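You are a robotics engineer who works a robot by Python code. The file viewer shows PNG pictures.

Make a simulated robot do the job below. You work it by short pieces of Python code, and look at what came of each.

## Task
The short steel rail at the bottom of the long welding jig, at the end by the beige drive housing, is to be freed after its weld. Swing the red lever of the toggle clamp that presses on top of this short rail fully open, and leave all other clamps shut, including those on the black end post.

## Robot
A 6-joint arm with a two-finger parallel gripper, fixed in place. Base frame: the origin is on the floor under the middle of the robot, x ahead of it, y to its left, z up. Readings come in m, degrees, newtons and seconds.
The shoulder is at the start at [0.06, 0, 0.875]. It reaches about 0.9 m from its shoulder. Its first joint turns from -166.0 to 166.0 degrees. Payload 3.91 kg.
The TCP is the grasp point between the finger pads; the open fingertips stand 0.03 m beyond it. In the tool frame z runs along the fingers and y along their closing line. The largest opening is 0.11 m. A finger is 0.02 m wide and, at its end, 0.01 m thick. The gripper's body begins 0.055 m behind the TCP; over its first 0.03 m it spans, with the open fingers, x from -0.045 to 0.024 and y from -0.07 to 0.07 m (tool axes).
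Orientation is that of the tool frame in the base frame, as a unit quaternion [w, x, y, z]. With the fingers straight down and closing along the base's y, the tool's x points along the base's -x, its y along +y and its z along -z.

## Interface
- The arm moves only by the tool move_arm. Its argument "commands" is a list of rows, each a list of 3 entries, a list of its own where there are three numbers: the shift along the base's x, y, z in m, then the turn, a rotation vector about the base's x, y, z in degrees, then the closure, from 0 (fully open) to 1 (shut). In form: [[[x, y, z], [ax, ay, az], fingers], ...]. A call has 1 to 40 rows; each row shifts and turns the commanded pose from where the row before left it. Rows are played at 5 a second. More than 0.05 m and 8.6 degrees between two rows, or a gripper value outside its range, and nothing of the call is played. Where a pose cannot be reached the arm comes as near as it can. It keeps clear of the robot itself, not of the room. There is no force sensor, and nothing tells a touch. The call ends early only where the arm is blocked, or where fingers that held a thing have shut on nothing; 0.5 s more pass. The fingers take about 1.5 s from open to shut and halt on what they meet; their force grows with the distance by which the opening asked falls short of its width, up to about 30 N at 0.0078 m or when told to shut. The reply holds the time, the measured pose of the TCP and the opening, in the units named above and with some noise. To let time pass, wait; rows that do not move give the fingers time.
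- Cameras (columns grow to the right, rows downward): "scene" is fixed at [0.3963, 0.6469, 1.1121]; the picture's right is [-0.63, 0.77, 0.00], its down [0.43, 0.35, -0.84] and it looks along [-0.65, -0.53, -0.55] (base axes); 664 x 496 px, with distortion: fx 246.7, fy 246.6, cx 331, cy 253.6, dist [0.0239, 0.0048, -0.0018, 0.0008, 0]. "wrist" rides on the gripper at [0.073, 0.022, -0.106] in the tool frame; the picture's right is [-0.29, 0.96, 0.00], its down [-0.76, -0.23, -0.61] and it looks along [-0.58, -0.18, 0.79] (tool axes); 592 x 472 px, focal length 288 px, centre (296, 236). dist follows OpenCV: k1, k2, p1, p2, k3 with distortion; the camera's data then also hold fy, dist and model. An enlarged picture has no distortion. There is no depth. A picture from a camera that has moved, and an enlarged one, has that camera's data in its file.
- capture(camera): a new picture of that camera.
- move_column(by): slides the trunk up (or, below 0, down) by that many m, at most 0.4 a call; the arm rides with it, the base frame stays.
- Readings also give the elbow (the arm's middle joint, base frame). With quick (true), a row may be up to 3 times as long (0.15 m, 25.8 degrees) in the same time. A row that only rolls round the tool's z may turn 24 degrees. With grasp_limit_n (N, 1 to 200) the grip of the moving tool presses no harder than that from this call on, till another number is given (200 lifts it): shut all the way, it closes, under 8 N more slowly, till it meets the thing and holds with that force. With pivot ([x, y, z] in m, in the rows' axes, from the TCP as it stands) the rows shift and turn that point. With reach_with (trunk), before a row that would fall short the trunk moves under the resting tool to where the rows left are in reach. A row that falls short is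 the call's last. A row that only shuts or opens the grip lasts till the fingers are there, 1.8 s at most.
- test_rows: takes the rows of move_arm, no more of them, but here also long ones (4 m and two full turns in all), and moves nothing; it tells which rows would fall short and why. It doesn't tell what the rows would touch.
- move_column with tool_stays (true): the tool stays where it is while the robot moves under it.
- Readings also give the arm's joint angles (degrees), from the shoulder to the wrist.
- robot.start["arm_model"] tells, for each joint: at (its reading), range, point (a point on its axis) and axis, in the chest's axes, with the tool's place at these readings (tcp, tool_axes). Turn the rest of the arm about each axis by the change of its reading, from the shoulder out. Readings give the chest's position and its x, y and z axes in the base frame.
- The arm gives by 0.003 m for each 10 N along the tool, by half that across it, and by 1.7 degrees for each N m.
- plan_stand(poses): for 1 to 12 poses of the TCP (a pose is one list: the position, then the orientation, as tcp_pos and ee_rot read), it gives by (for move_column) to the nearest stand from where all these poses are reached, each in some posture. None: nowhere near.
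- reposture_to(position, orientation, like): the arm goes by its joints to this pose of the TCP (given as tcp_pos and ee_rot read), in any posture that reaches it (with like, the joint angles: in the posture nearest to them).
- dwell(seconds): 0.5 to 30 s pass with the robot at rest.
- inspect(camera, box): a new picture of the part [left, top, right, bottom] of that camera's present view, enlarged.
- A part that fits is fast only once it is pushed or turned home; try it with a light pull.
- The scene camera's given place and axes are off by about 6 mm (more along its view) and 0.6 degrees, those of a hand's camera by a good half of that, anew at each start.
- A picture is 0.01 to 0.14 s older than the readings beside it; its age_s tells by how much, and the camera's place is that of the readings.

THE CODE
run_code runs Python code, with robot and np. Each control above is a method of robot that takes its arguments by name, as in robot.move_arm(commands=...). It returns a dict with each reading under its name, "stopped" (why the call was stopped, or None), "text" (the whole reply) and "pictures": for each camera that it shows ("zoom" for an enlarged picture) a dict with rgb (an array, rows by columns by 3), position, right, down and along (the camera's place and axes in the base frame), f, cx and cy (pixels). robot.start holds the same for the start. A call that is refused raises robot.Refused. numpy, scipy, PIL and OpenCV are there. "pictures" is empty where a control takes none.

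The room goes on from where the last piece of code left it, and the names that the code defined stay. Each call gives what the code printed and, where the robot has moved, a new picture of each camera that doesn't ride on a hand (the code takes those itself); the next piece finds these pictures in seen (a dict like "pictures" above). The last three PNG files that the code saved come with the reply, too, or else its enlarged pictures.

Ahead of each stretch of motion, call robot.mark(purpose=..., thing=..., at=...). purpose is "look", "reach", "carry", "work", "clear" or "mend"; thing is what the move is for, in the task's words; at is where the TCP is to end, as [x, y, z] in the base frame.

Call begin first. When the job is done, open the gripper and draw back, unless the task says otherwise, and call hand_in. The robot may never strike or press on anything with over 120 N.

Request:
begin()

```text
The code runs in /workdir/runs/start0.
time: 0.0
tcp_pos: [0.0955, 0.5296, 0.7939]
ee_rot: [0.0, 0.0, 1.0, -0.001]
width: 0.11
joint angles: [-86.1, 44.1, 0.0, 68.6, 0.0, 67.2, 86.1]
elbow: [0.0793, 0.2331, 1.157]
trunk travel left (down, up): [-0.315, 0.275]
chest position: [0.0003, 0.0016, 0.8739]
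chest axes: [[1.0, 0.0004, 0.0002], [-0.0004, 1.0, -0.0017], [-0.0002, 0.0017, 1.0]]
at 0 s; pictures: scene
```

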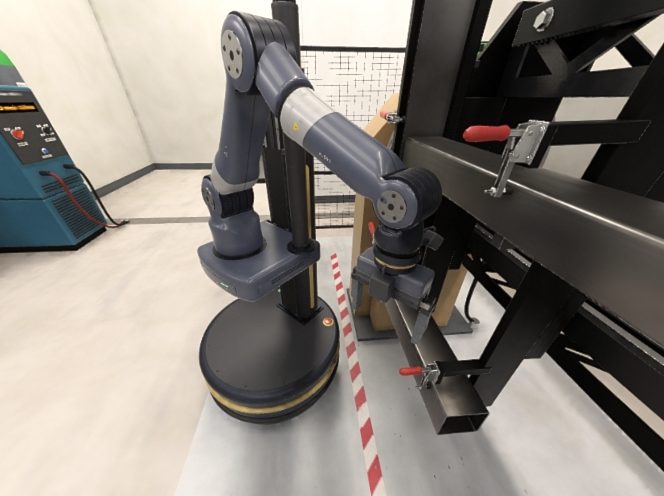

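```python
from PIL import Image
print(robot.start.keys())
print(robot.start['arm_model'])
print(robot.start['text'])
def save(p,name,scale=1):
    im=Image.fromarray(p['rgb'])
    if scale!=1: im=im.resize((int(im.width*scale),int(im.height*scale)),Image.LANCZOS)
    im.save(name)
r=robot.capture(camera='wrist'); w0=r['pictures']['wrist']; save(w0,'w0.png',2)
print({k:v for k,v in w0.items() if k!='rgb'})
r=robot.capture(camera='scene'); s0=r['pictures']['scene']; save(s0,'s0.png',2)
print({k:v for k,v in s0.items() if k!='rgb'})
r=robot.inspect(camera='scene',box=[360,310,520,450]); z0=r['pictures']['zoom']; save(z0,'z0.png')
print({k:v for k,v in z0.items() if k!='rgb'})
```

```text
dict_keys(['stopped', 'text', 'time', 'tcp_pos', 'ee_rot', 'width', 'joint angles', 'elbow', 'trunk travel left (down, up)', 'chest position', 'chest axes', 'pictures', 'arm_model'])
{'at': [-86.12, 44.11, 0.0, 68.61, 0.0, 67.23, 86.09], 'range': [[-164.0, 164.0], [-84.0, 118.0], [0.0, 0.0], [2.0, 152.0], [-164.0, 164.0], [-115.0, 115.0], [-172.0, 172.0]], 'point': [[0.0601, -0.0012, -0.1655], [0.0602, -0.0015, 0.0001], [0.0653, 0.0742, 0.0787], [0.0759, 0.2293, 0.2828], [0.0819, 0.3168, 0.2137], [0.0961, 0.5272, 0.1259], [0.0961, 0.5274, 0.0559]], 'axis': [[-0.0002, 0.0017, -1.0], [-0.9977, 0.0677, 0.0003], [0.0, 0.0, 0.0], [-0.9977, 0.0677, 0.0003], [0.0624, 0.921, -0.3846], [-0.9977, 0.0677, 0.0003], [-0.0002, 0.0025, -1.0]], 'slides': [False, False, False, False, False, False, False], 'tcp': [0.0961, 0.5277, -0.0791], 'tool_axes': [[-1.0, -0.0004, 0.0002], [-0.0004, 1.0, 0.0025], [-0.0002, 0.0025, -1.0]]}
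time: 0.0
tcp_pos: [0.0955, 0.5296, 0.7939]
ee_rot: [0.0, 0.0, 1.0, -0.001]
width: 0.11
joint angles: [-86.1, 44.1, 0.0, 68.6, 0.0, 67.2, 86.1]
elbow: [0.0793, 0.2331, 1.157]
trunk travel left (down, up): [-0.315, 0.275]
chest position: [0.0003, 0.0016, 0.8739]
chest axes: [[1.0, 0.0004, 0.0002], [-0.0004, 1.0, -0.0017], [-0.0002, 0.0017, 1.0]]
{'position': array([0.022 , 0.5525, 0.8989]), 'right': array([2.892e-01, 9.573e-01, 7.000e-04]), 'down': array([ 0.7599, -0.23  ,  0.608 ]), 'along': array([ 0.5822, -0.1754, -0.7939]), 'f': 287.5, 'cx': 296.0, 'cy': 236.0, 'age_s': 0.035}
{'position': array([0.3963, 0.6469, 1.1121]), 'right': array([-0.634 ,  0.7734,  0.    ]), 'down': array([ 0.4254,  0.3487, -0.8351]), 'along': array([-0.6459, -0.5294, -0.55  ]), 'f': 246.7, 'cx': 331.0, 'cy': 253.6, 'fy': 246.6, 'dist': array([ 0.0239,  0.0048, -0.0018,  0.0008,  0.    ]), 'model': 'radial', 'age_s': 0.097}
{'position': array([0.3963, 0.6469, 1.1121]), 'right': array([-0.634 ,  0.7734,  0.    ]), 'down': array([ 0.4254,  0.3487, -0.8351]), 'along': array([-0.6459, -0.5294, -0.55  ]), 'f': 888.7, 'cx': -53.9, 'cy': -200.8, 'age_s': 0.097}
at 0 s; pictures: w0.png, s0.png, z0.png
```

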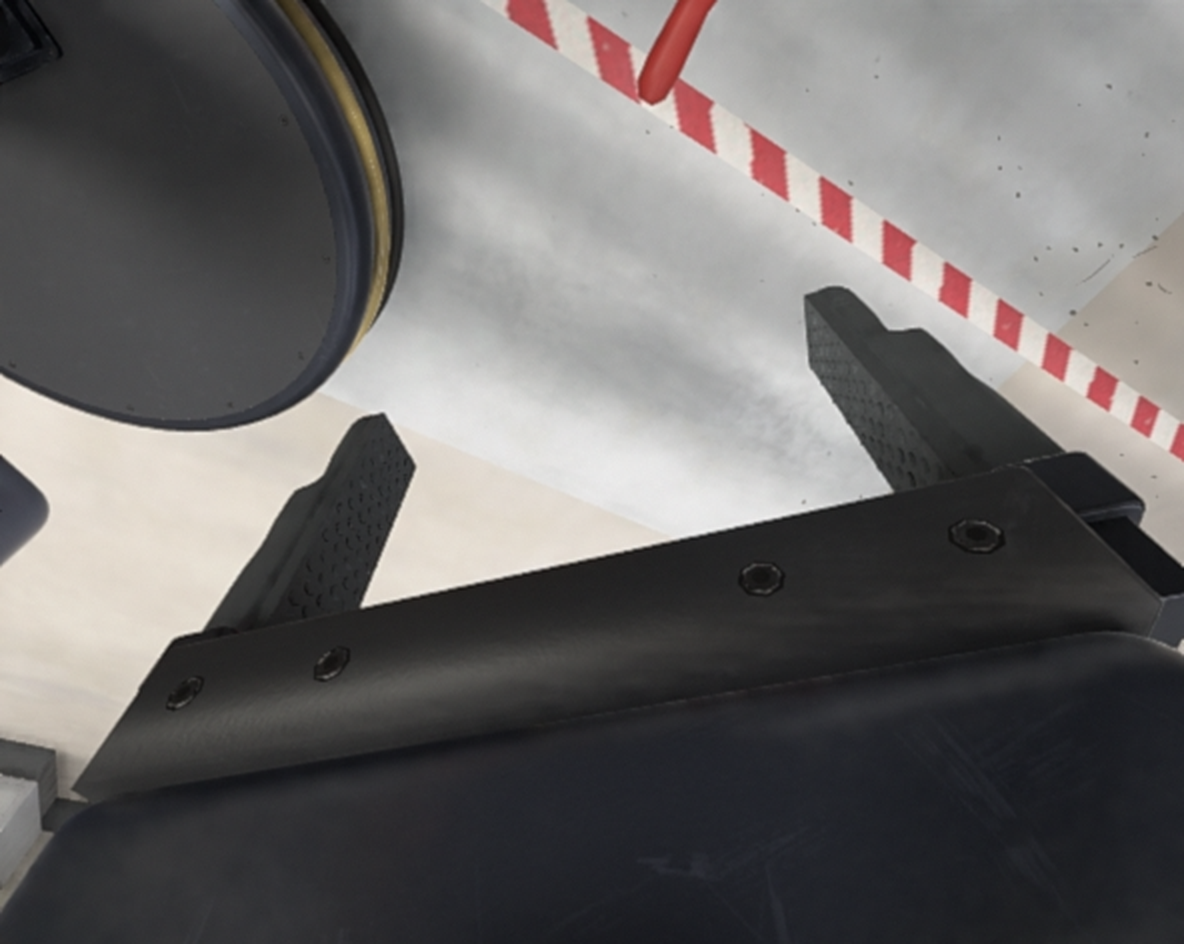

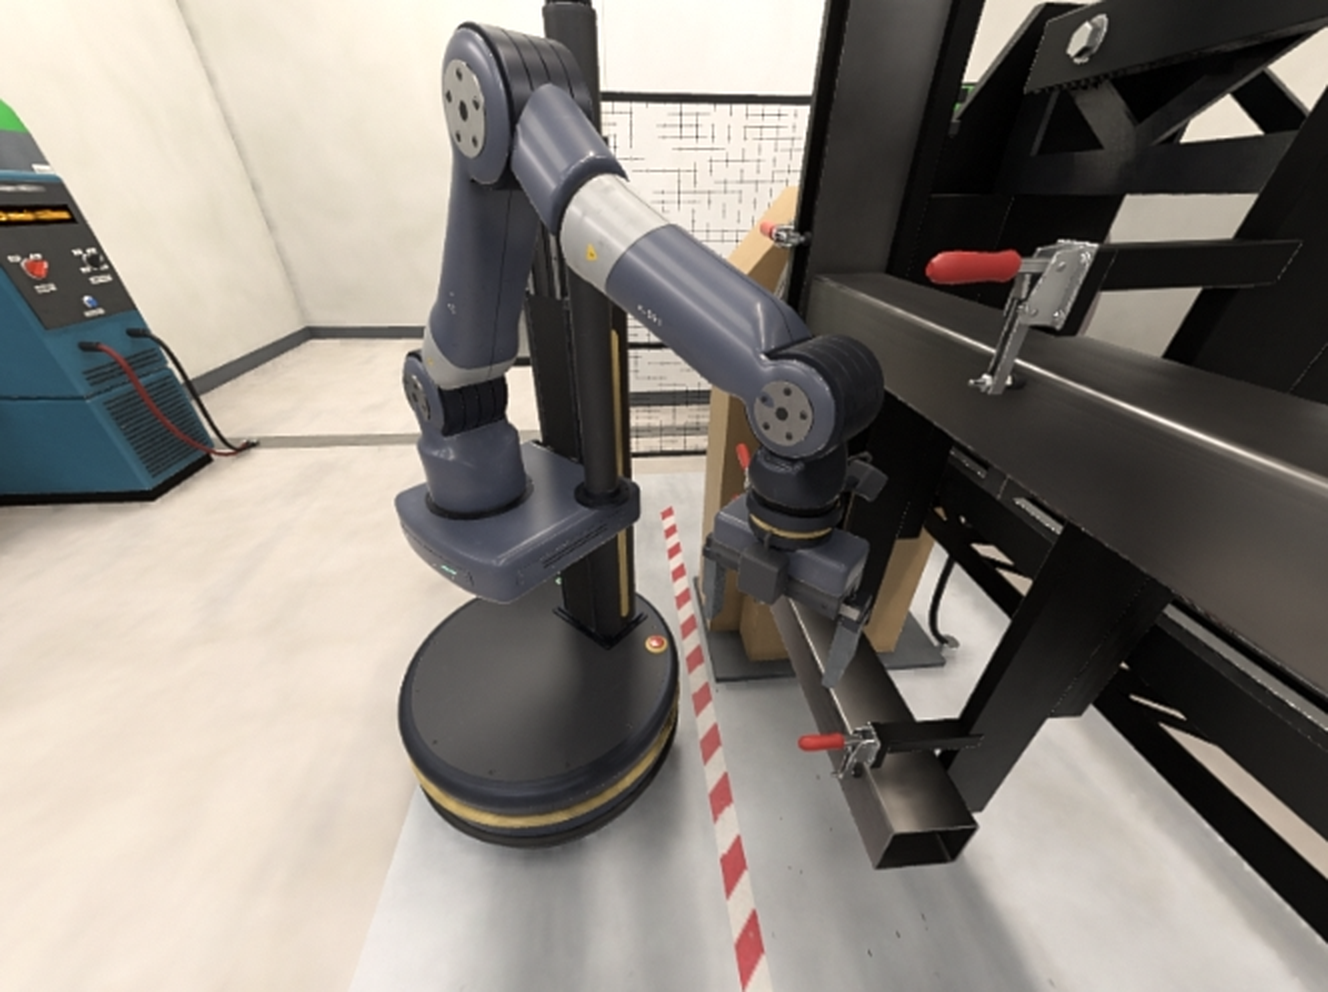

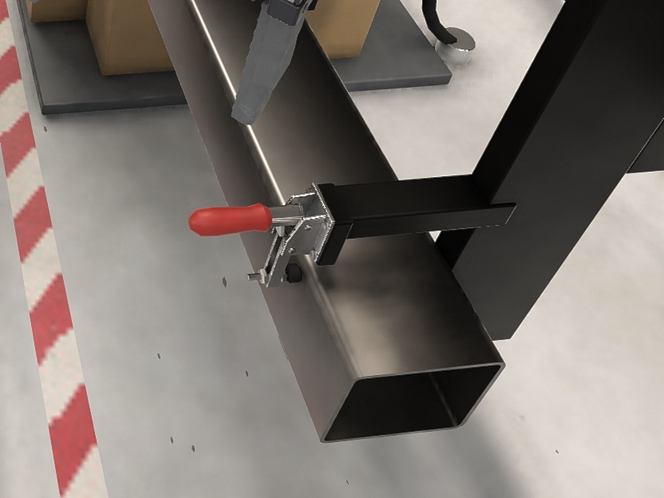

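```python
r=robot.inspect(camera='scene',box=[340,195,450,305]); z1=r['pictures']['zoom']; save(z1,'z1.png',2)
r=robot.inspect(camera='scene',box=[385,340,475,410]); z2=r['pictures']['zoom']; save(z2,'z2.png',2)
r=robot.inspect(camera='scene',box=[450,100,590,210]); z3=r['pictures']['zoom']; save(z3,'z3.png',2)
```

```text
at 0 s; pictures: z1.png, z2.png, z3.png
```

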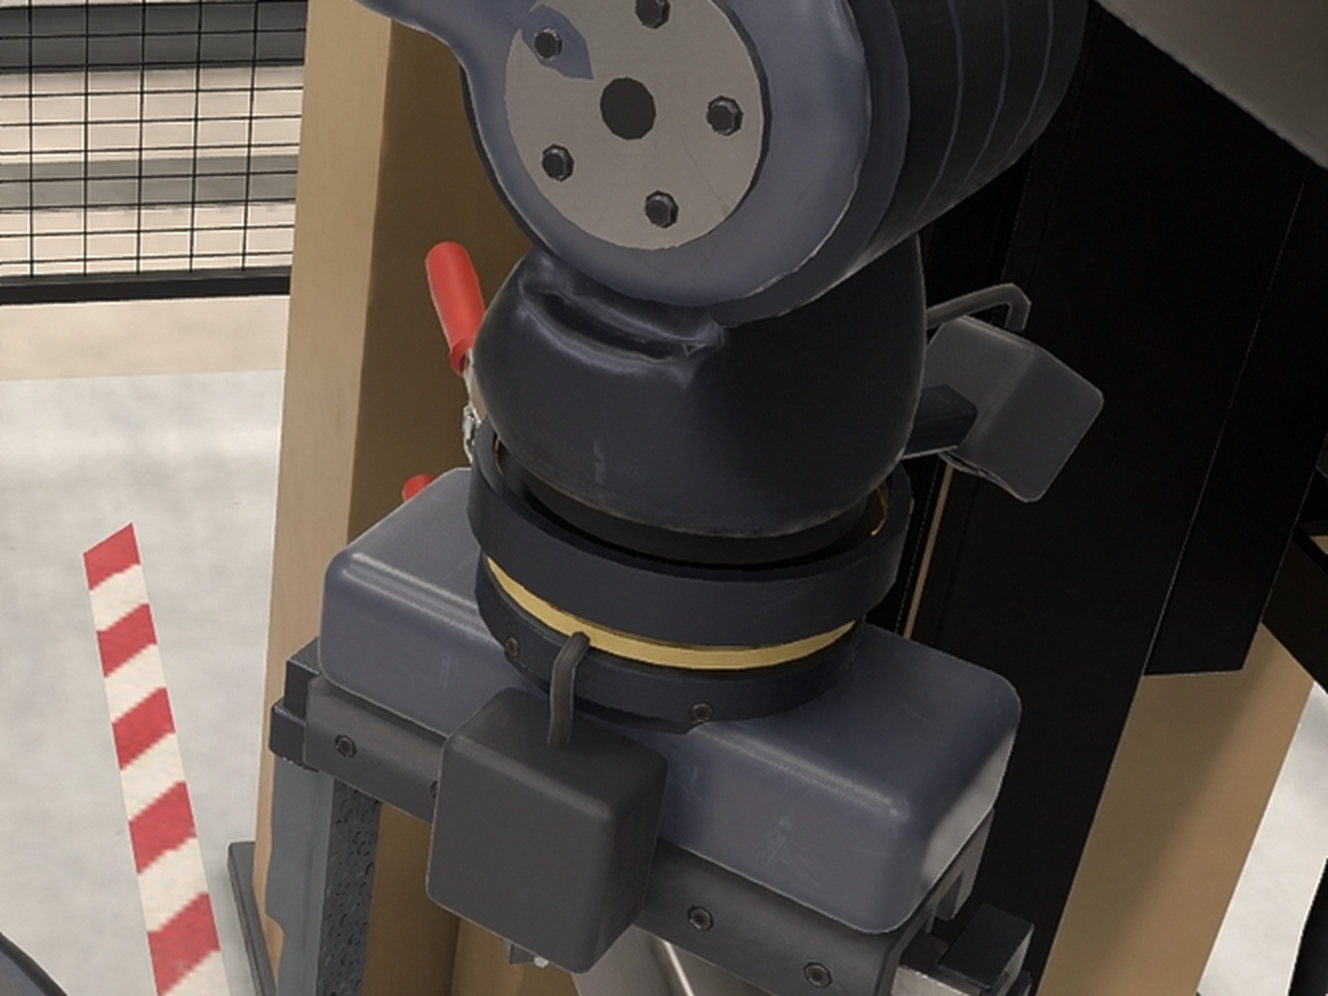

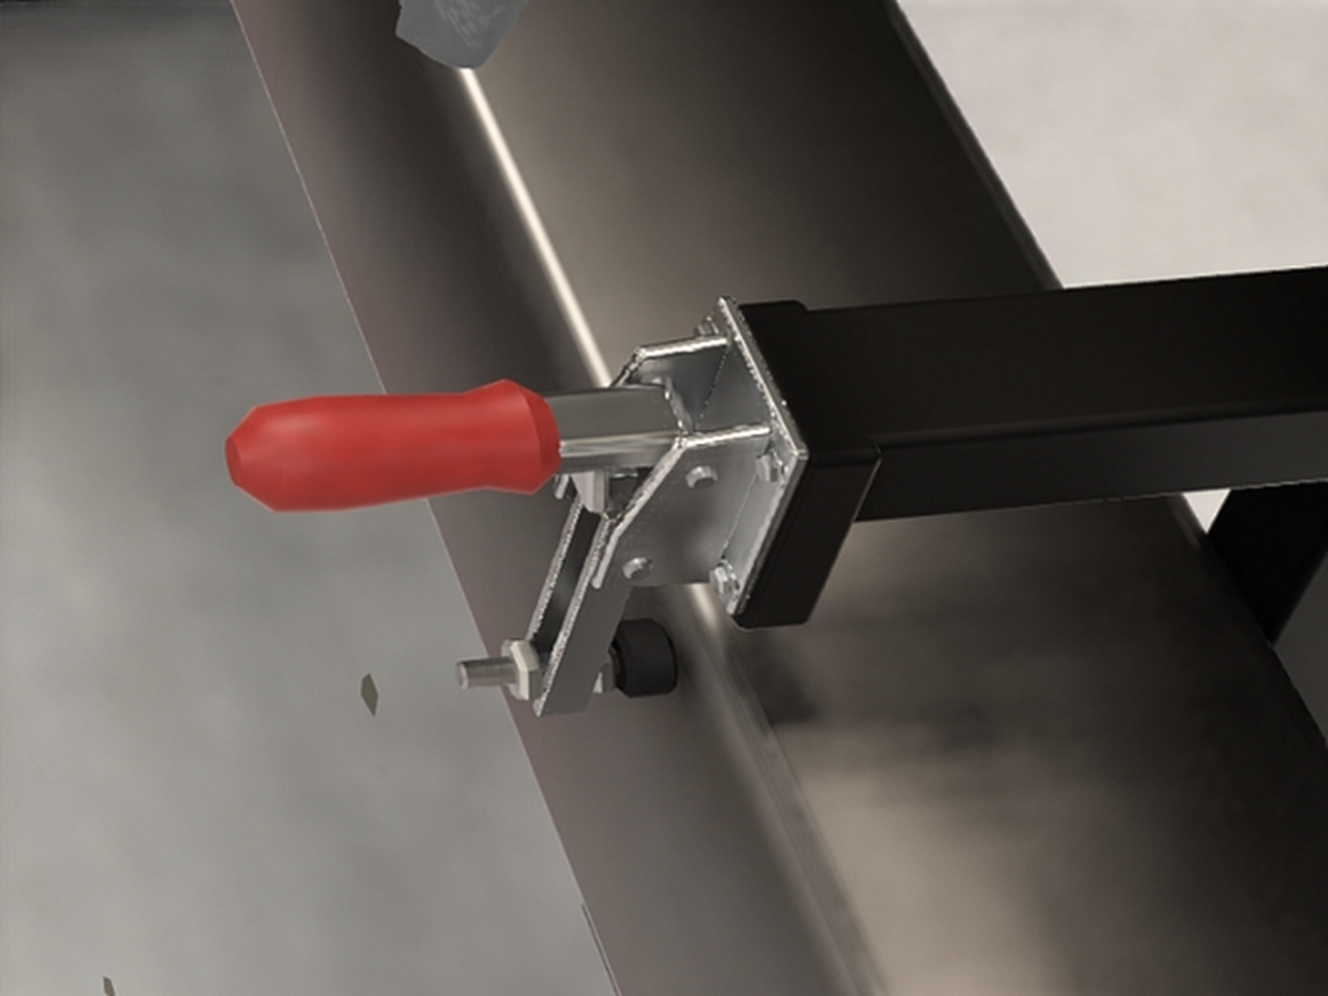

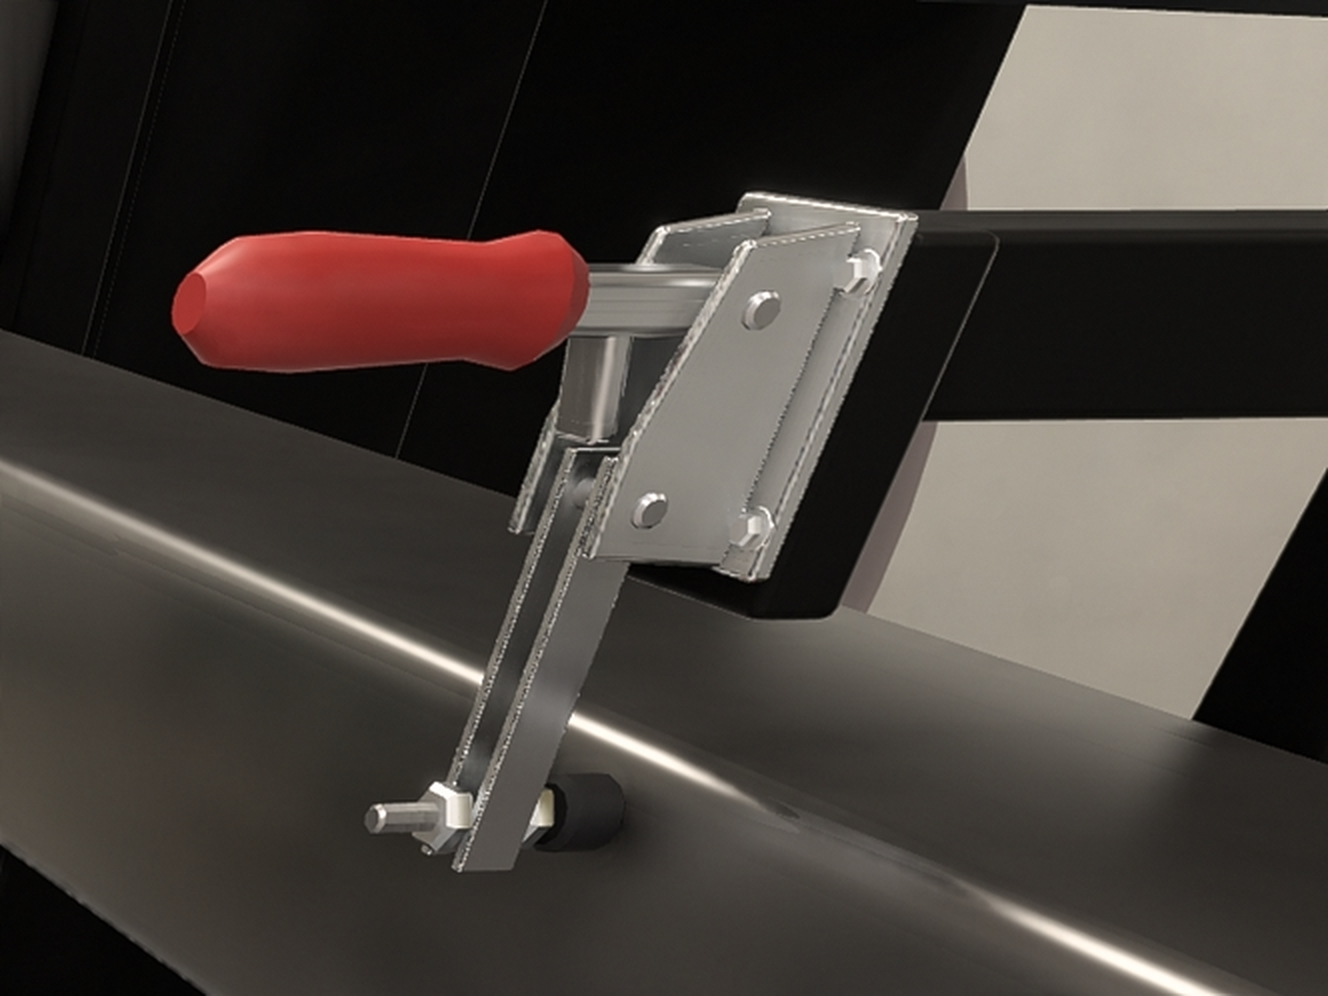

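```python
import cv2
from scipy.spatial.transform import Rotation as Rot
np.set_printoptions(precision=4,suppress=True)
def ray(p,u,v):
    if 'dist' in p and p.get('dist') is not None:
        K=np.array([[p['f'],0,p['cx']],[0,p.get('fy',p['f']),p['cy']],[0,0,1]])
        x,y=cv2.undistortPoints(np.array([[[u,v]]],float),K,np.array(p['dist']))[0,0]
    else:
        x=(u-p['cx'])/p['f']; y=(v-p['cy'])/p['f']
    d=x*np.array(p['right'])+y*np.array(p['down'])+np.array(p['along'])
    return np.array(p['position']),d/np.linalg.norm(d)
def proj(p,X):
    d=np.array(X)-p['position']
    c=np.array([d@p['right'],d@p['down'],d@p['along']])
    if 'dist' in p and p.get('dist') is not None:
        K=np.array([[p['f'],0,p['cx']],[0,p.get('fy',p['f']),p['cy']],[0,0,1]])
        return cv2.projectPoints(c[None],np.zeros(3),np.zeros(3),K,np.array(p['dist']))[0][0,0]
    return np.array([p['cx']+p['f']*c[0]/c[2],p['cy']+p['f']*c[1]/c[2]])
def tri(*rs):
    A=np.zeros((3,3));b=np.zeros(3)
    for o,d in rs:
        M=np.eye(3)-np.outer(d,d);A+=M;b+=M@o
    X=np.linalg.solve(A,b)
    return X,[np.linalg.norm(np.cross(X-o,d)) for o,d in rs]
def onz(r,z):
    o,d=r; return o+d*(z-o[2])/d[2]
def onplane(r,n,c):
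    o,d=r; return o+d*(c-o@n)/(d@n)
print(tri(ray(z2,232/2,461/2),ray(w0,652/2,97/2)))
# floor tape
for uv in [(667,510),(752,985),(700,690)]:
    print(onz(ray(s0,uv[0]/2,uv[1]/2),0))
for uv in [(530,20),(1170,435)]:
    print(onz(ray(w0,uv[0]/2,uv[1]/2),0))
# rail direction
def linedir(p,a,b):
    n=np.cross(ray(p,*a)[1],ray(p,*b)[1]); d=np.cross(n,[0,0,1]); return d/np.linalg.norm(d)
print(linedir(z0,(148,0),(322,441)),linedir(z0,(305,22),(504,364)))
print(linedir(z0,(322,441),(459,427)),linedir(z0,(357,378),(504,364)))
print(ray(z1,445/2,245/2),ray(z1,468/2,372/2),ray(z1,412/2,488/2))
```

```text
(array([0.0538, 0.5678, 0.5872]), [np.float64(0.004392506375367333), np.float64(0.004392506375367289)])
[-0.9066 -0.3947  0.    ]
[0.1021 0.596  0.    ]
[-0.2991  0.2054  0.    ]
[-0.0107  0.4834  0.    ]
[0.9119 1.4183 0.    ]
[-0.7053 -0.7089  0.    ] [-0.7032 -0.7109  0.    ]
[ 0.6978 -0.7162  0.    ] [ 0.6966 -0.7174  0.    ]
(array([0.3963, 0.6469, 1.1121]), array([-0.7851, -0.4412, -0.4346])) (array([0.3963, 0.6469, 1.1121]), array([-0.7708, -0.4156, -0.4829])) (array([0.3963, 0.6469, 1.1121]), array([-0.7379, -0.4194, -0.5288]))
at 0 s; pictures: none, as the robot has not moved
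```

```python
U=np.array([-0.7071,-0.7071,0]);N=np.array([0.7071,-0.7071,0]);Z=np.array([0,0,1.])
J=np.array([U,N,Z])
def j(X): return J@np.array(X)
def b(x): return J.T@np.array(x)
tip=tri(ray(z2,232/2,461/2),ray(w0,652/2,97/2))[0]
print('tip',j(tip),'cam',j(s0['position']),'tcp',j(robot.start['tcp_pos']),'shoulder',j([.06,0,.875]))
u0=j(tip)[0]
for nm,uv,du in [('tip',(232,461),0),('grip end',(550,437),0),('pivot',(700,478),-.012),('pivot2',(637,568),-.012),('pad',(672,655),0),('spindle',(462,675),0),('plate top near',(805,455),-.022),('plate top far',(725,297),.022),('plate bot near',(735,612),-.022)]:
    print(nm,j(onplane(ray(z2,uv[0]/2,uv[1]/2),U,u0+du)))
npad=j(onplane(ray(z2,336,327),U,u0))[1]
for nm,uv in [('rail bot front',(322,441)),('rail top front',(357,378))]:
    print(nm,j(onplane(ray(z0,*uv),N,npad)))
ue=j(onplane(ray(z0,357,378),N,npad))[0]
for nm,uv in [('rail bot back',(459,427)),('rail top back',(504,364))]:
    print(nm,j(onplane(ray(z0,*uv),U,ue)))
for n in [-.35,-.4,-.45,-.5,-.55]:
    print(n,[j(onplane(ray(z1,u/2,v/2),N,n)) for u,v in [(445,245),(468,372),(412,488)]])
r=robot.inspect(camera='scene',box=[360,80,470,190]); z4=r['pictures']['zoom']; save(z4,'z4.png',2)
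r=robot.inspect(camera='scene',box=[355,212,400,257]); z5=r['pictures']['zoom']; save(z5,'z5.png',2)
r=robot.inspect(camera='scene',box=[340,230,500,350]); z6=r['pictures']['zoom']; 
g=(255*(z6['rgb']/255.)**0.5).astype(np.uint8); save({'rgb':g},'z6.png',2)
```

```text
tip [-0.4395 -0.3634  0.5872] cam [-0.7376 -0.1772  1.1121] tcp [-0.442  -0.307   0.7939] shoulder [-0.0424  0.0424  0.875 ]
tip [-0.4395 -0.3583  0.5907]
grip end [-0.4395 -0.4099  0.5889]
pivot [-0.4515 -0.4277  0.5946]
pivot2 [-0.4515 -0.4229  0.5705]
pad [-0.4395 -0.4457  0.5192]
spindle [-0.4395 -0.409   0.5197]
plate top near [-0.4615 -0.4343  0.6161]
plate top far [-0.4175 -0.4493  0.5864]
plate bot near [-0.4615 -0.4336  0.5739]
rail bot front [-0.5097 -0.4457  0.4451]
rail top front [-0.5106 -0.4457  0.5331]
rail bot back [-0.5106 -0.5396  0.4441]
rail top back [-0.5106 -0.5397  0.5296]
-0.35 [array([-0.1215, -0.35  ,  0.8033]), array([-0.1605, -0.35  ,  0.7799]), array([-0.1099, -0.35  ,  0.7065])]
-0.4 [array([ 0.0567, -0.4   ,  0.714 ]), array([ 0.0064, -0.4   ,  0.6837]), array([ 0.0718, -0.4   ,  0.5891])]
-0.45 [array([ 0.235 , -0.45  ,  0.6246]), array([ 0.1734, -0.45  ,  0.5876]), array([ 0.2534, -0.45  ,  0.4717])]
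-0.5 [array([ 0.4133, -0.5   ,  0.5353]), array([ 0.3404, -0.5   ,  0.4914]), array([ 0.435 , -0.5   ,  0.3543])]
-0.55 [array([ 0.5915, -0.55  ,  0.4459]), array([ 0.5074, -0.55  ,  0.3953]), array([ 0.6167, -0.55  ,  0.237 ])]
at 0 s; pictures: z4.png, z5.png, z6.png
```

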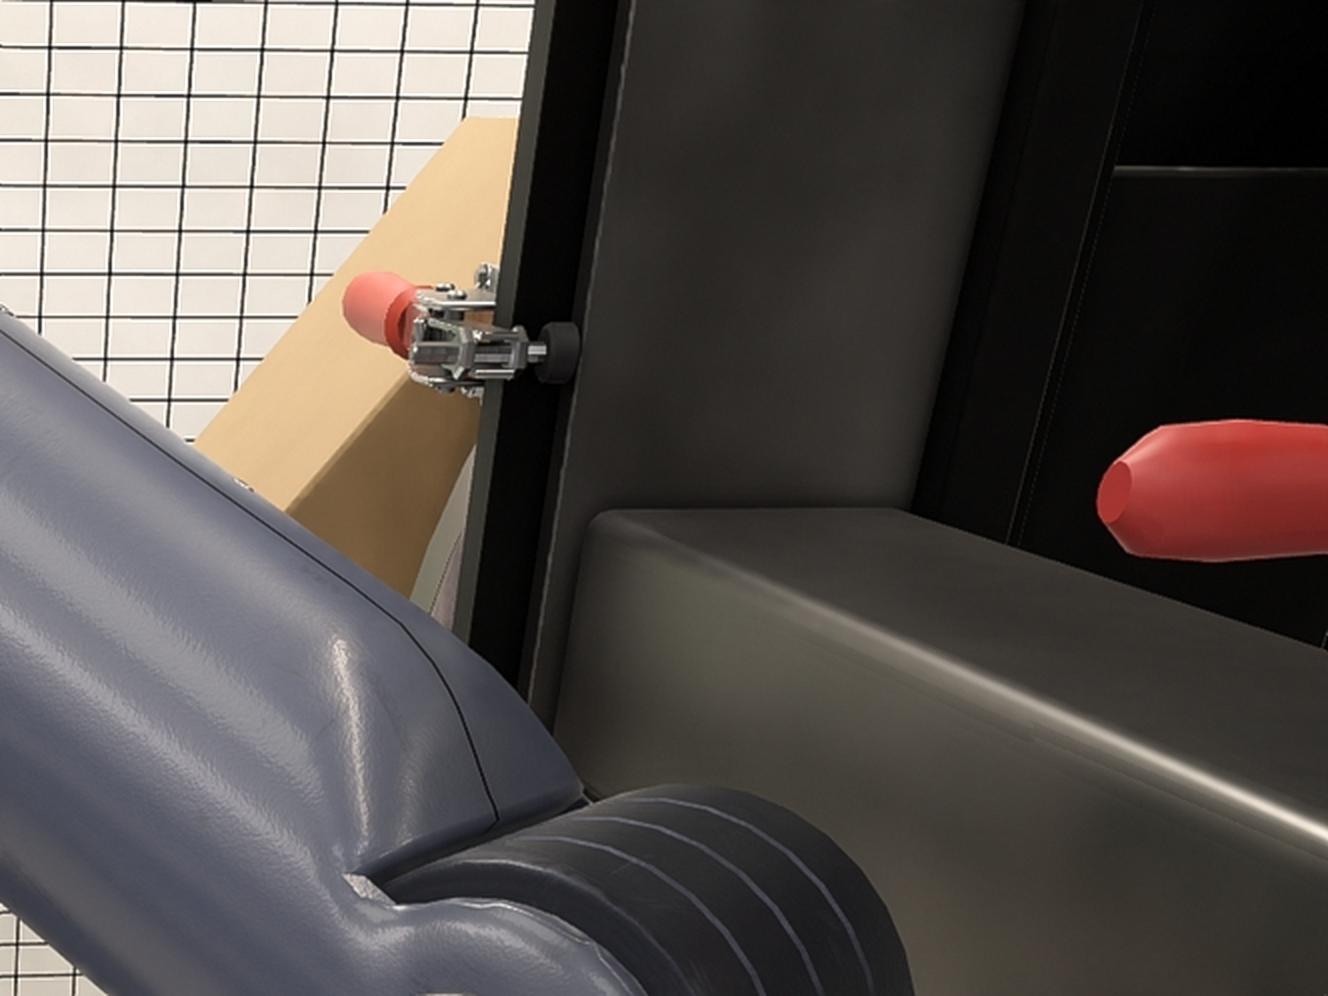

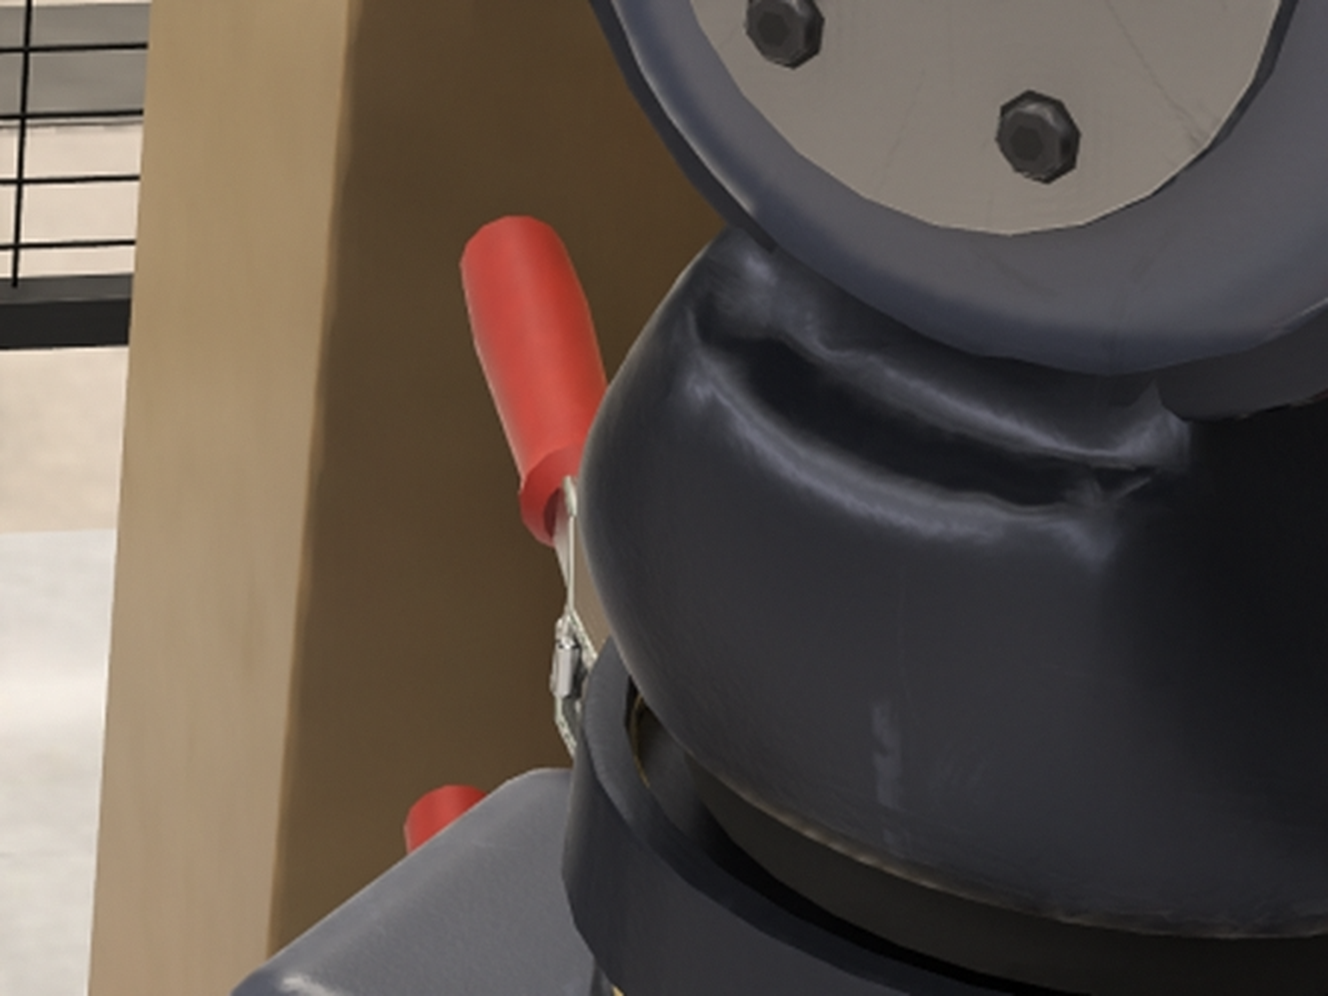

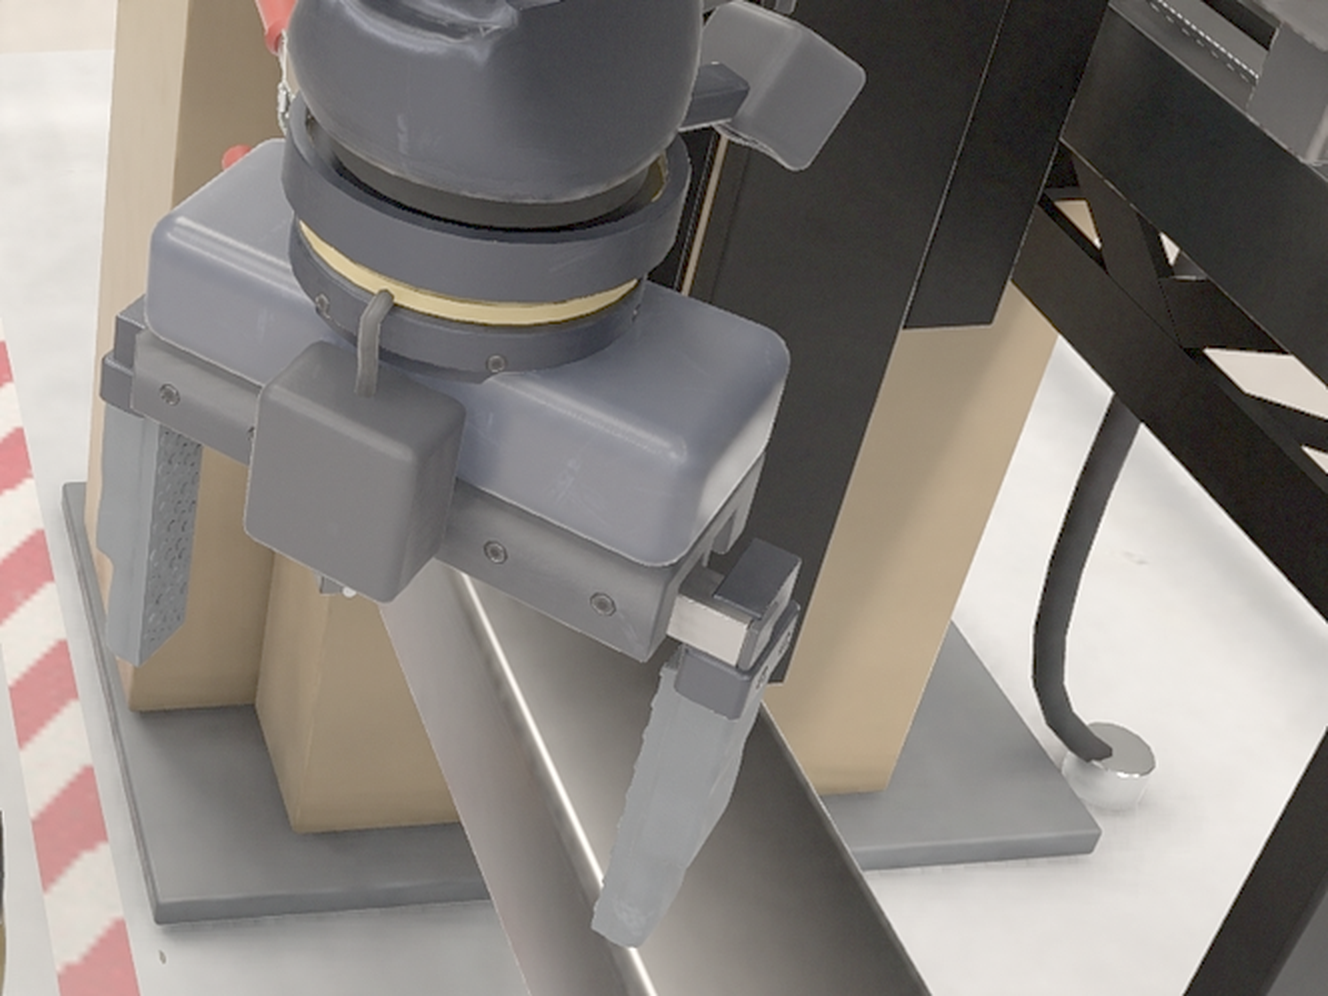

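```python
am=robot.start['arm_model']; chest0=np.array(robot.start['chest position'])
def fk(q,chest=chest0):
    R=np.eye(3);t=np.zeros(3);pts=[]
    for i in range(7):
        p=np.array(am['point'][i]);a=np.array(am['axis'][i])
        pts.append(R@p+t+chest)
        if np.linalg.norm(a)<.5: continue
        Ri=Rot.from_rotvec(a/np.linalg.norm(a)*np.radians(q[i]-am['at'][i])).as_matrix()
        t=t+R@(p-Ri@p);R=R@Ri
    return R@np.array(am['tcp'])+t+chest,R@np.array(am['tool_axes']).T,pts
from scipy.optimize import least_squares
def ik(P,Rm,q0,chest=chest0):
    def f(x):
        q=np.insert(x,2,0);p,R,_=fk(q,chest)
        return np.r_[(p-P)*10,Rot.from_matrix(R@Rm.T).as_rotvec()]
    s=least_squares(f,np.delete(q0,2));return np.insert(s.x,2,0),s.cost
def Rtool(pitch):
    a=np.radians(pitch);z=-N*np.cos(a)-Z*np.sin(a);x=-N*np.sin(a)+Z*np.cos(a)
    return np.array([x,np.cross(z,x),z]).T
for nm,uv in [('beam bot',(1070,522)),('beam bot2',(1320,690)),('beam top',(1200,437)),('beam end top',(815,277)),('upper pad',(1020,384))]:
    print(nm,j(onplane(ray(s0,uv[0]/2,uv[1]/2),N,npad)))
uu=j(onplane(ray(z3,612/2,808/2),N,npad))[0]
print('upper lever tip',j(onplane(ray(z3,188/2,303/2),U,uu)),j(onplane(ray(z3,575/2,297/2),U,uu)),j(onplane(ray(z3,762/2,310/2),U,uu-.014)),j(onplane(ray(z3,650/2,510/2),U,uu-.014)))
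q0=np.array(am['at'])
for pitch in [0,15,30,45,60]:
  for back in [0,.1]:
    Rm=Rtool(pitch);P=b([-.44,-.378,.59])-Rm[:,2]*back
    q,c=ik(P,Rm,q0);p,R,pts=fk(q)
    print(pitch,back,q.round(0),round(c,5),'wrist',j(pts[5]),proj(s0,pts[5]).round(),'elb',proj(s0,pts[3]).round(),'tcp',proj(s0,p).round())
```

```text
beam bot [-0.5156 -0.4457  0.938 ]
beam bot2 [-0.6332 -0.4457  0.94  ]
beam top [-0.5484 -0.4457  1.009 ]
beam end top [-0.0524 -0.4457  1.0051]
upper pad [-0.4393 -0.4457  0.9968]
upper lever tip [-0.4413 -0.3595  1.0686] [-0.4413 -0.4116  1.0686] [-0.4553 -0.4259  1.0689] [-0.4553 -0.4213  1.0454]
0 0 [-73.  88.   0.  71. 117.  80.  18.] 0.0 wrist [-0.44   -0.173   0.5901] [315. 380.] elb [281. 231.] tcp [408. 372.]
0 0.1 [-61.  87.   0.  79. 106.  86.  13.] 0.0 wrist [-0.44   -0.073   0.5901] [268. 385.] elb [232. 237.] tcp [363. 376.]
15 0 [-74.  80.   0.  77. 112.  65.  22.] 0.0 wrist [-0.44   -0.18    0.6431] [318. 365.] elb [278. 200.] tcp [408. 372.]
15 0.1 [-63.  75.   0.  88. 102.  70.  18.] 0.0 wrist [-0.44   -0.0834  0.669 ] [268. 362.] elb [226. 184.] tcp [366. 369.]
30 0 [-76.  74.   0.  80. 103.  49.  30.] 0.0 wrist [-0.44   -0.2005  0.6925] [328. 349.] elb [279. 171.] tcp [408. 372.]
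30 0.1 [-67.  64.   0.  91.  96.  54.  29.] 0.0 wrist [-0.44   -0.1139  0.7425] [280. 336.] elb [230. 133.] tcp [371. 361.]
45 0 [-80.  69.   0.  79.  86.  36.  49.] 0.0 wrist [-0.44   -0.2331  0.735 ] [345. 334.] elb [284. 149.] tcp [408. 372.]
45 0.1 [-72.  56.   0.  90.  79.  40.  50.] 0.0 wrist [-0.44   -0.1624  0.8057] [305. 309.] elb [240.  97.] tcp [380. 355.]
60 0 [-84.  66.   0.  75.  52.  29.  84.] 0.0 wrist [-0.44   -0.2755  0.7676] [369. 320.] elb [292. 137.] tcp [408. 372.]
60 0.1 [-79.  53.   0.  84.  47.  35.  87.] 0.0 wrist [-0.44   -0.2255  0.8542] [343. 285.] elb [256.  83.] tcp [391. 349.]
at 0 s; pictures: none, as the robot has not moved
```

```python
def quat2R(q): return Rot.from_quat([q[1],q[2],q[3],q[0]]).as_matrix()
cmdP=np.array(robot.start['tcp_pos']);cmdR=quat2R(robot.start['ee_rot'])
def path_rows(P0,R0,P1,R1,g0,g1,n,ease=True):
    s=np.linspace(0,1,n+1)
    if ease: s=0.5*s+0.5*(3*s**2-2*s**3)
    rv=np.degrees(Rot.from_matrix(R1@R0.T).as_rotvec())
    return [[((P1-P0)*d).tolist(),(rv*d).tolist(),float(g0+(g1-g0)*si)] for d,si in zip(np.diff(s),s[1:])]
def sim(rows,P,R,q,chest=chest0):
    for r in rows:
        P=P+np.array(r[0]);R=Rot.from_rotvec(np.radians(r[1])).as_matrix()@R
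        q,c=ik(P,R,q,chest);_,_,pts=fk(q,chest)
        print(j(P),q.round(0),round(c,5),'wrist',j(pts[5]),'cam',j(P+R@[.073,.022,-.106]),round(np.linalg.norm(r[1]),1))
R1=Rtool(20);P1=b([-.44,-.378,.59])-R1[:,2]*0.095
rows=path_rows(cmdP,cmdR,P1,R1,0,.5,13)
sim(rows,cmdP,cmdR,q0)
print(robot.test_rows(commands=rows)['text'])
```

```text
[-0.4419 -0.3061  0.7859] [-85.  44.   0.  70.   3.  65.  85.] 0.0 wrist [-0.4466 -0.2952  0.9905] cam [-0.4105 -0.3686  0.8961] 3.8
[-0.4418 -0.305   0.7753] [-83.  44.   0.  72.   8.  61.  84.] 0.0 wrist [-0.4517 -0.2792  0.9784] cam [-0.4162 -0.3606  0.8906] 5.1
[-0.4416 -0.3036  0.7625] [-81.  45.   0.  75.  15.  58.  81.] 0.0 wrist [-0.4569 -0.2599  0.9622] cam [-0.4228 -0.3503  0.883 ] 6.1
[-0.4415 -0.3021  0.7482] [-79.  46.   0.  77.  23.  54.  76.] 0.0 wrist [-0.4615 -0.2383  0.942 ] cam [-0.4299 -0.3377  0.8733] 6.8
[-0.4413 -0.3004  0.7327] [-76.  47.   0.  80.  33.  50.  70.] 0.0 wrist [-0.4649 -0.2155  0.9177] cam [-0.4371 -0.3233  0.8611] 7.4
[-0.4411 -0.2987  0.7164] [-74.  49.   0.  83.  44.  48.  62.] 0.0 wrist [-0.4666 -0.1925  0.8899] cam [-0.4437 -0.3074  0.8467] 7.7
[-0.4409 -0.297   0.7   ] [-72.  52.   0.  85.  56.  47.  53.] 0.0 wrist [-0.4664 -0.1706  0.8593] cam [-0.4496 -0.2908  0.8301] 7.8
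[-0.4407 -0.2952  0.6837] [-70.  55.   0.  87.  68.  48.  44.] 0.0 wrist [-0.4643 -0.1507  0.8271] cam [-0.4544 -0.2742  0.8119] 7.7
[-0.4405 -0.2936  0.6682] [-68.  58.   0.  88.  78.  51.  36.] 0.0 wrist [-0.4605 -0.1335  0.7947] cam [-0.4579 -0.2584  0.7927] 7.4
[-0.4404 -0.2921  0.6539] [-66.  62.   0.  89.  86.  54.  30.] 0.0 wrist [-0.4555 -0.1195  0.7635] cam [-0.4602 -0.2439  0.7736] 6.8
[-0.4402 -0.2907  0.6411] [-65.  66.   0.  89.  93.  58.  25.] 0.0 wrist [-0.45   -0.1088  0.7352] cam [-0.4615 -0.2315  0.7555] 6.1
[-0.4401 -0.2896  0.6305] [-65.  69.   0.  89.  98.  62.  22.] 0.0 wrist [-0.4446 -0.1011  0.7111] cam [-0.462  -0.2214  0.7397] 5.1
[-0.44   -0.2887  0.6225] [-64.  71.   0.  89. 101.  65.  21.] 0.0 wrist [-0.44   -0.0961  0.6927] cam [-0.462  -0.2141  0.7273] 3.8
every row is in reach
at 0 s; pictures: scene
```

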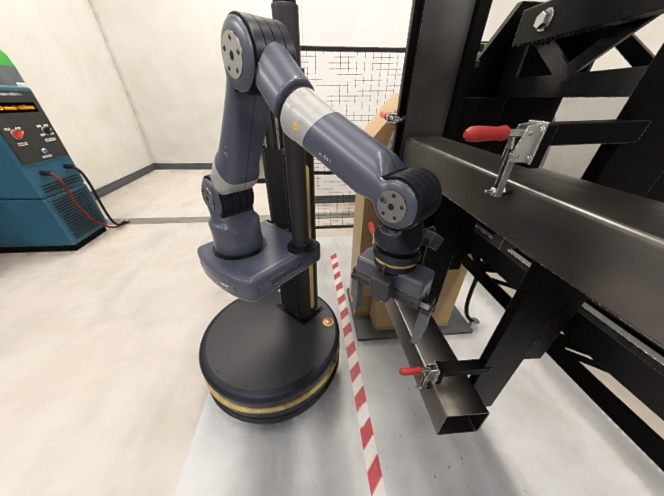

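```python
robot.mark(purpose='reach',thing='red lever of the toggle clamp on the short rail',at=b([-.44,-.378,.59]).tolist())
r=robot.move_arm(commands=rows);print(r['text']);cmdP,cmdR=P1,R1
last=r
w1=robot.capture(camera='wrist')['pictures']['wrist'];save(w1,'w1.png',2)
z7=robot.inspect(camera='scene',box=[330,190,490,330])['pictures']['zoom'];save({'rgb':(255*(z7['rgb']/255.)**0.7).astype(np.uint8)},'z7.png',2)
z8=robot.inspect(camera='scene',box=[330,320,470,420])['pictures']['zoom'];save(z8,'z8.png',2)
```

```text
time: 3.7
tcp_pos: [0.1053, 0.5152, 0.6247]
ee_rot: [-0.529, 0.315, 0.757, 0.219]
width: 0.0548
joint angles: [-64.2, 71.1, 0.0, 89.2, 101.2, 64.7, 20.6]
elbow: [0.2067, 0.2991, 1.0183]
joints allow a turn about the tool's z of: [150.0, -190.0]
trunk travel left (down, up): [-0.315, 0.275]
chest position: [0.0007, 0.0016, 0.8739]
chest axes: [[1.0, 0.0, -0.0002], [0.0, 1.0, -0.0017], [0.0002, 0.0017, 1.0]]
at 4 s; pictures: scene, w1.png, z7.png, z8.png
```

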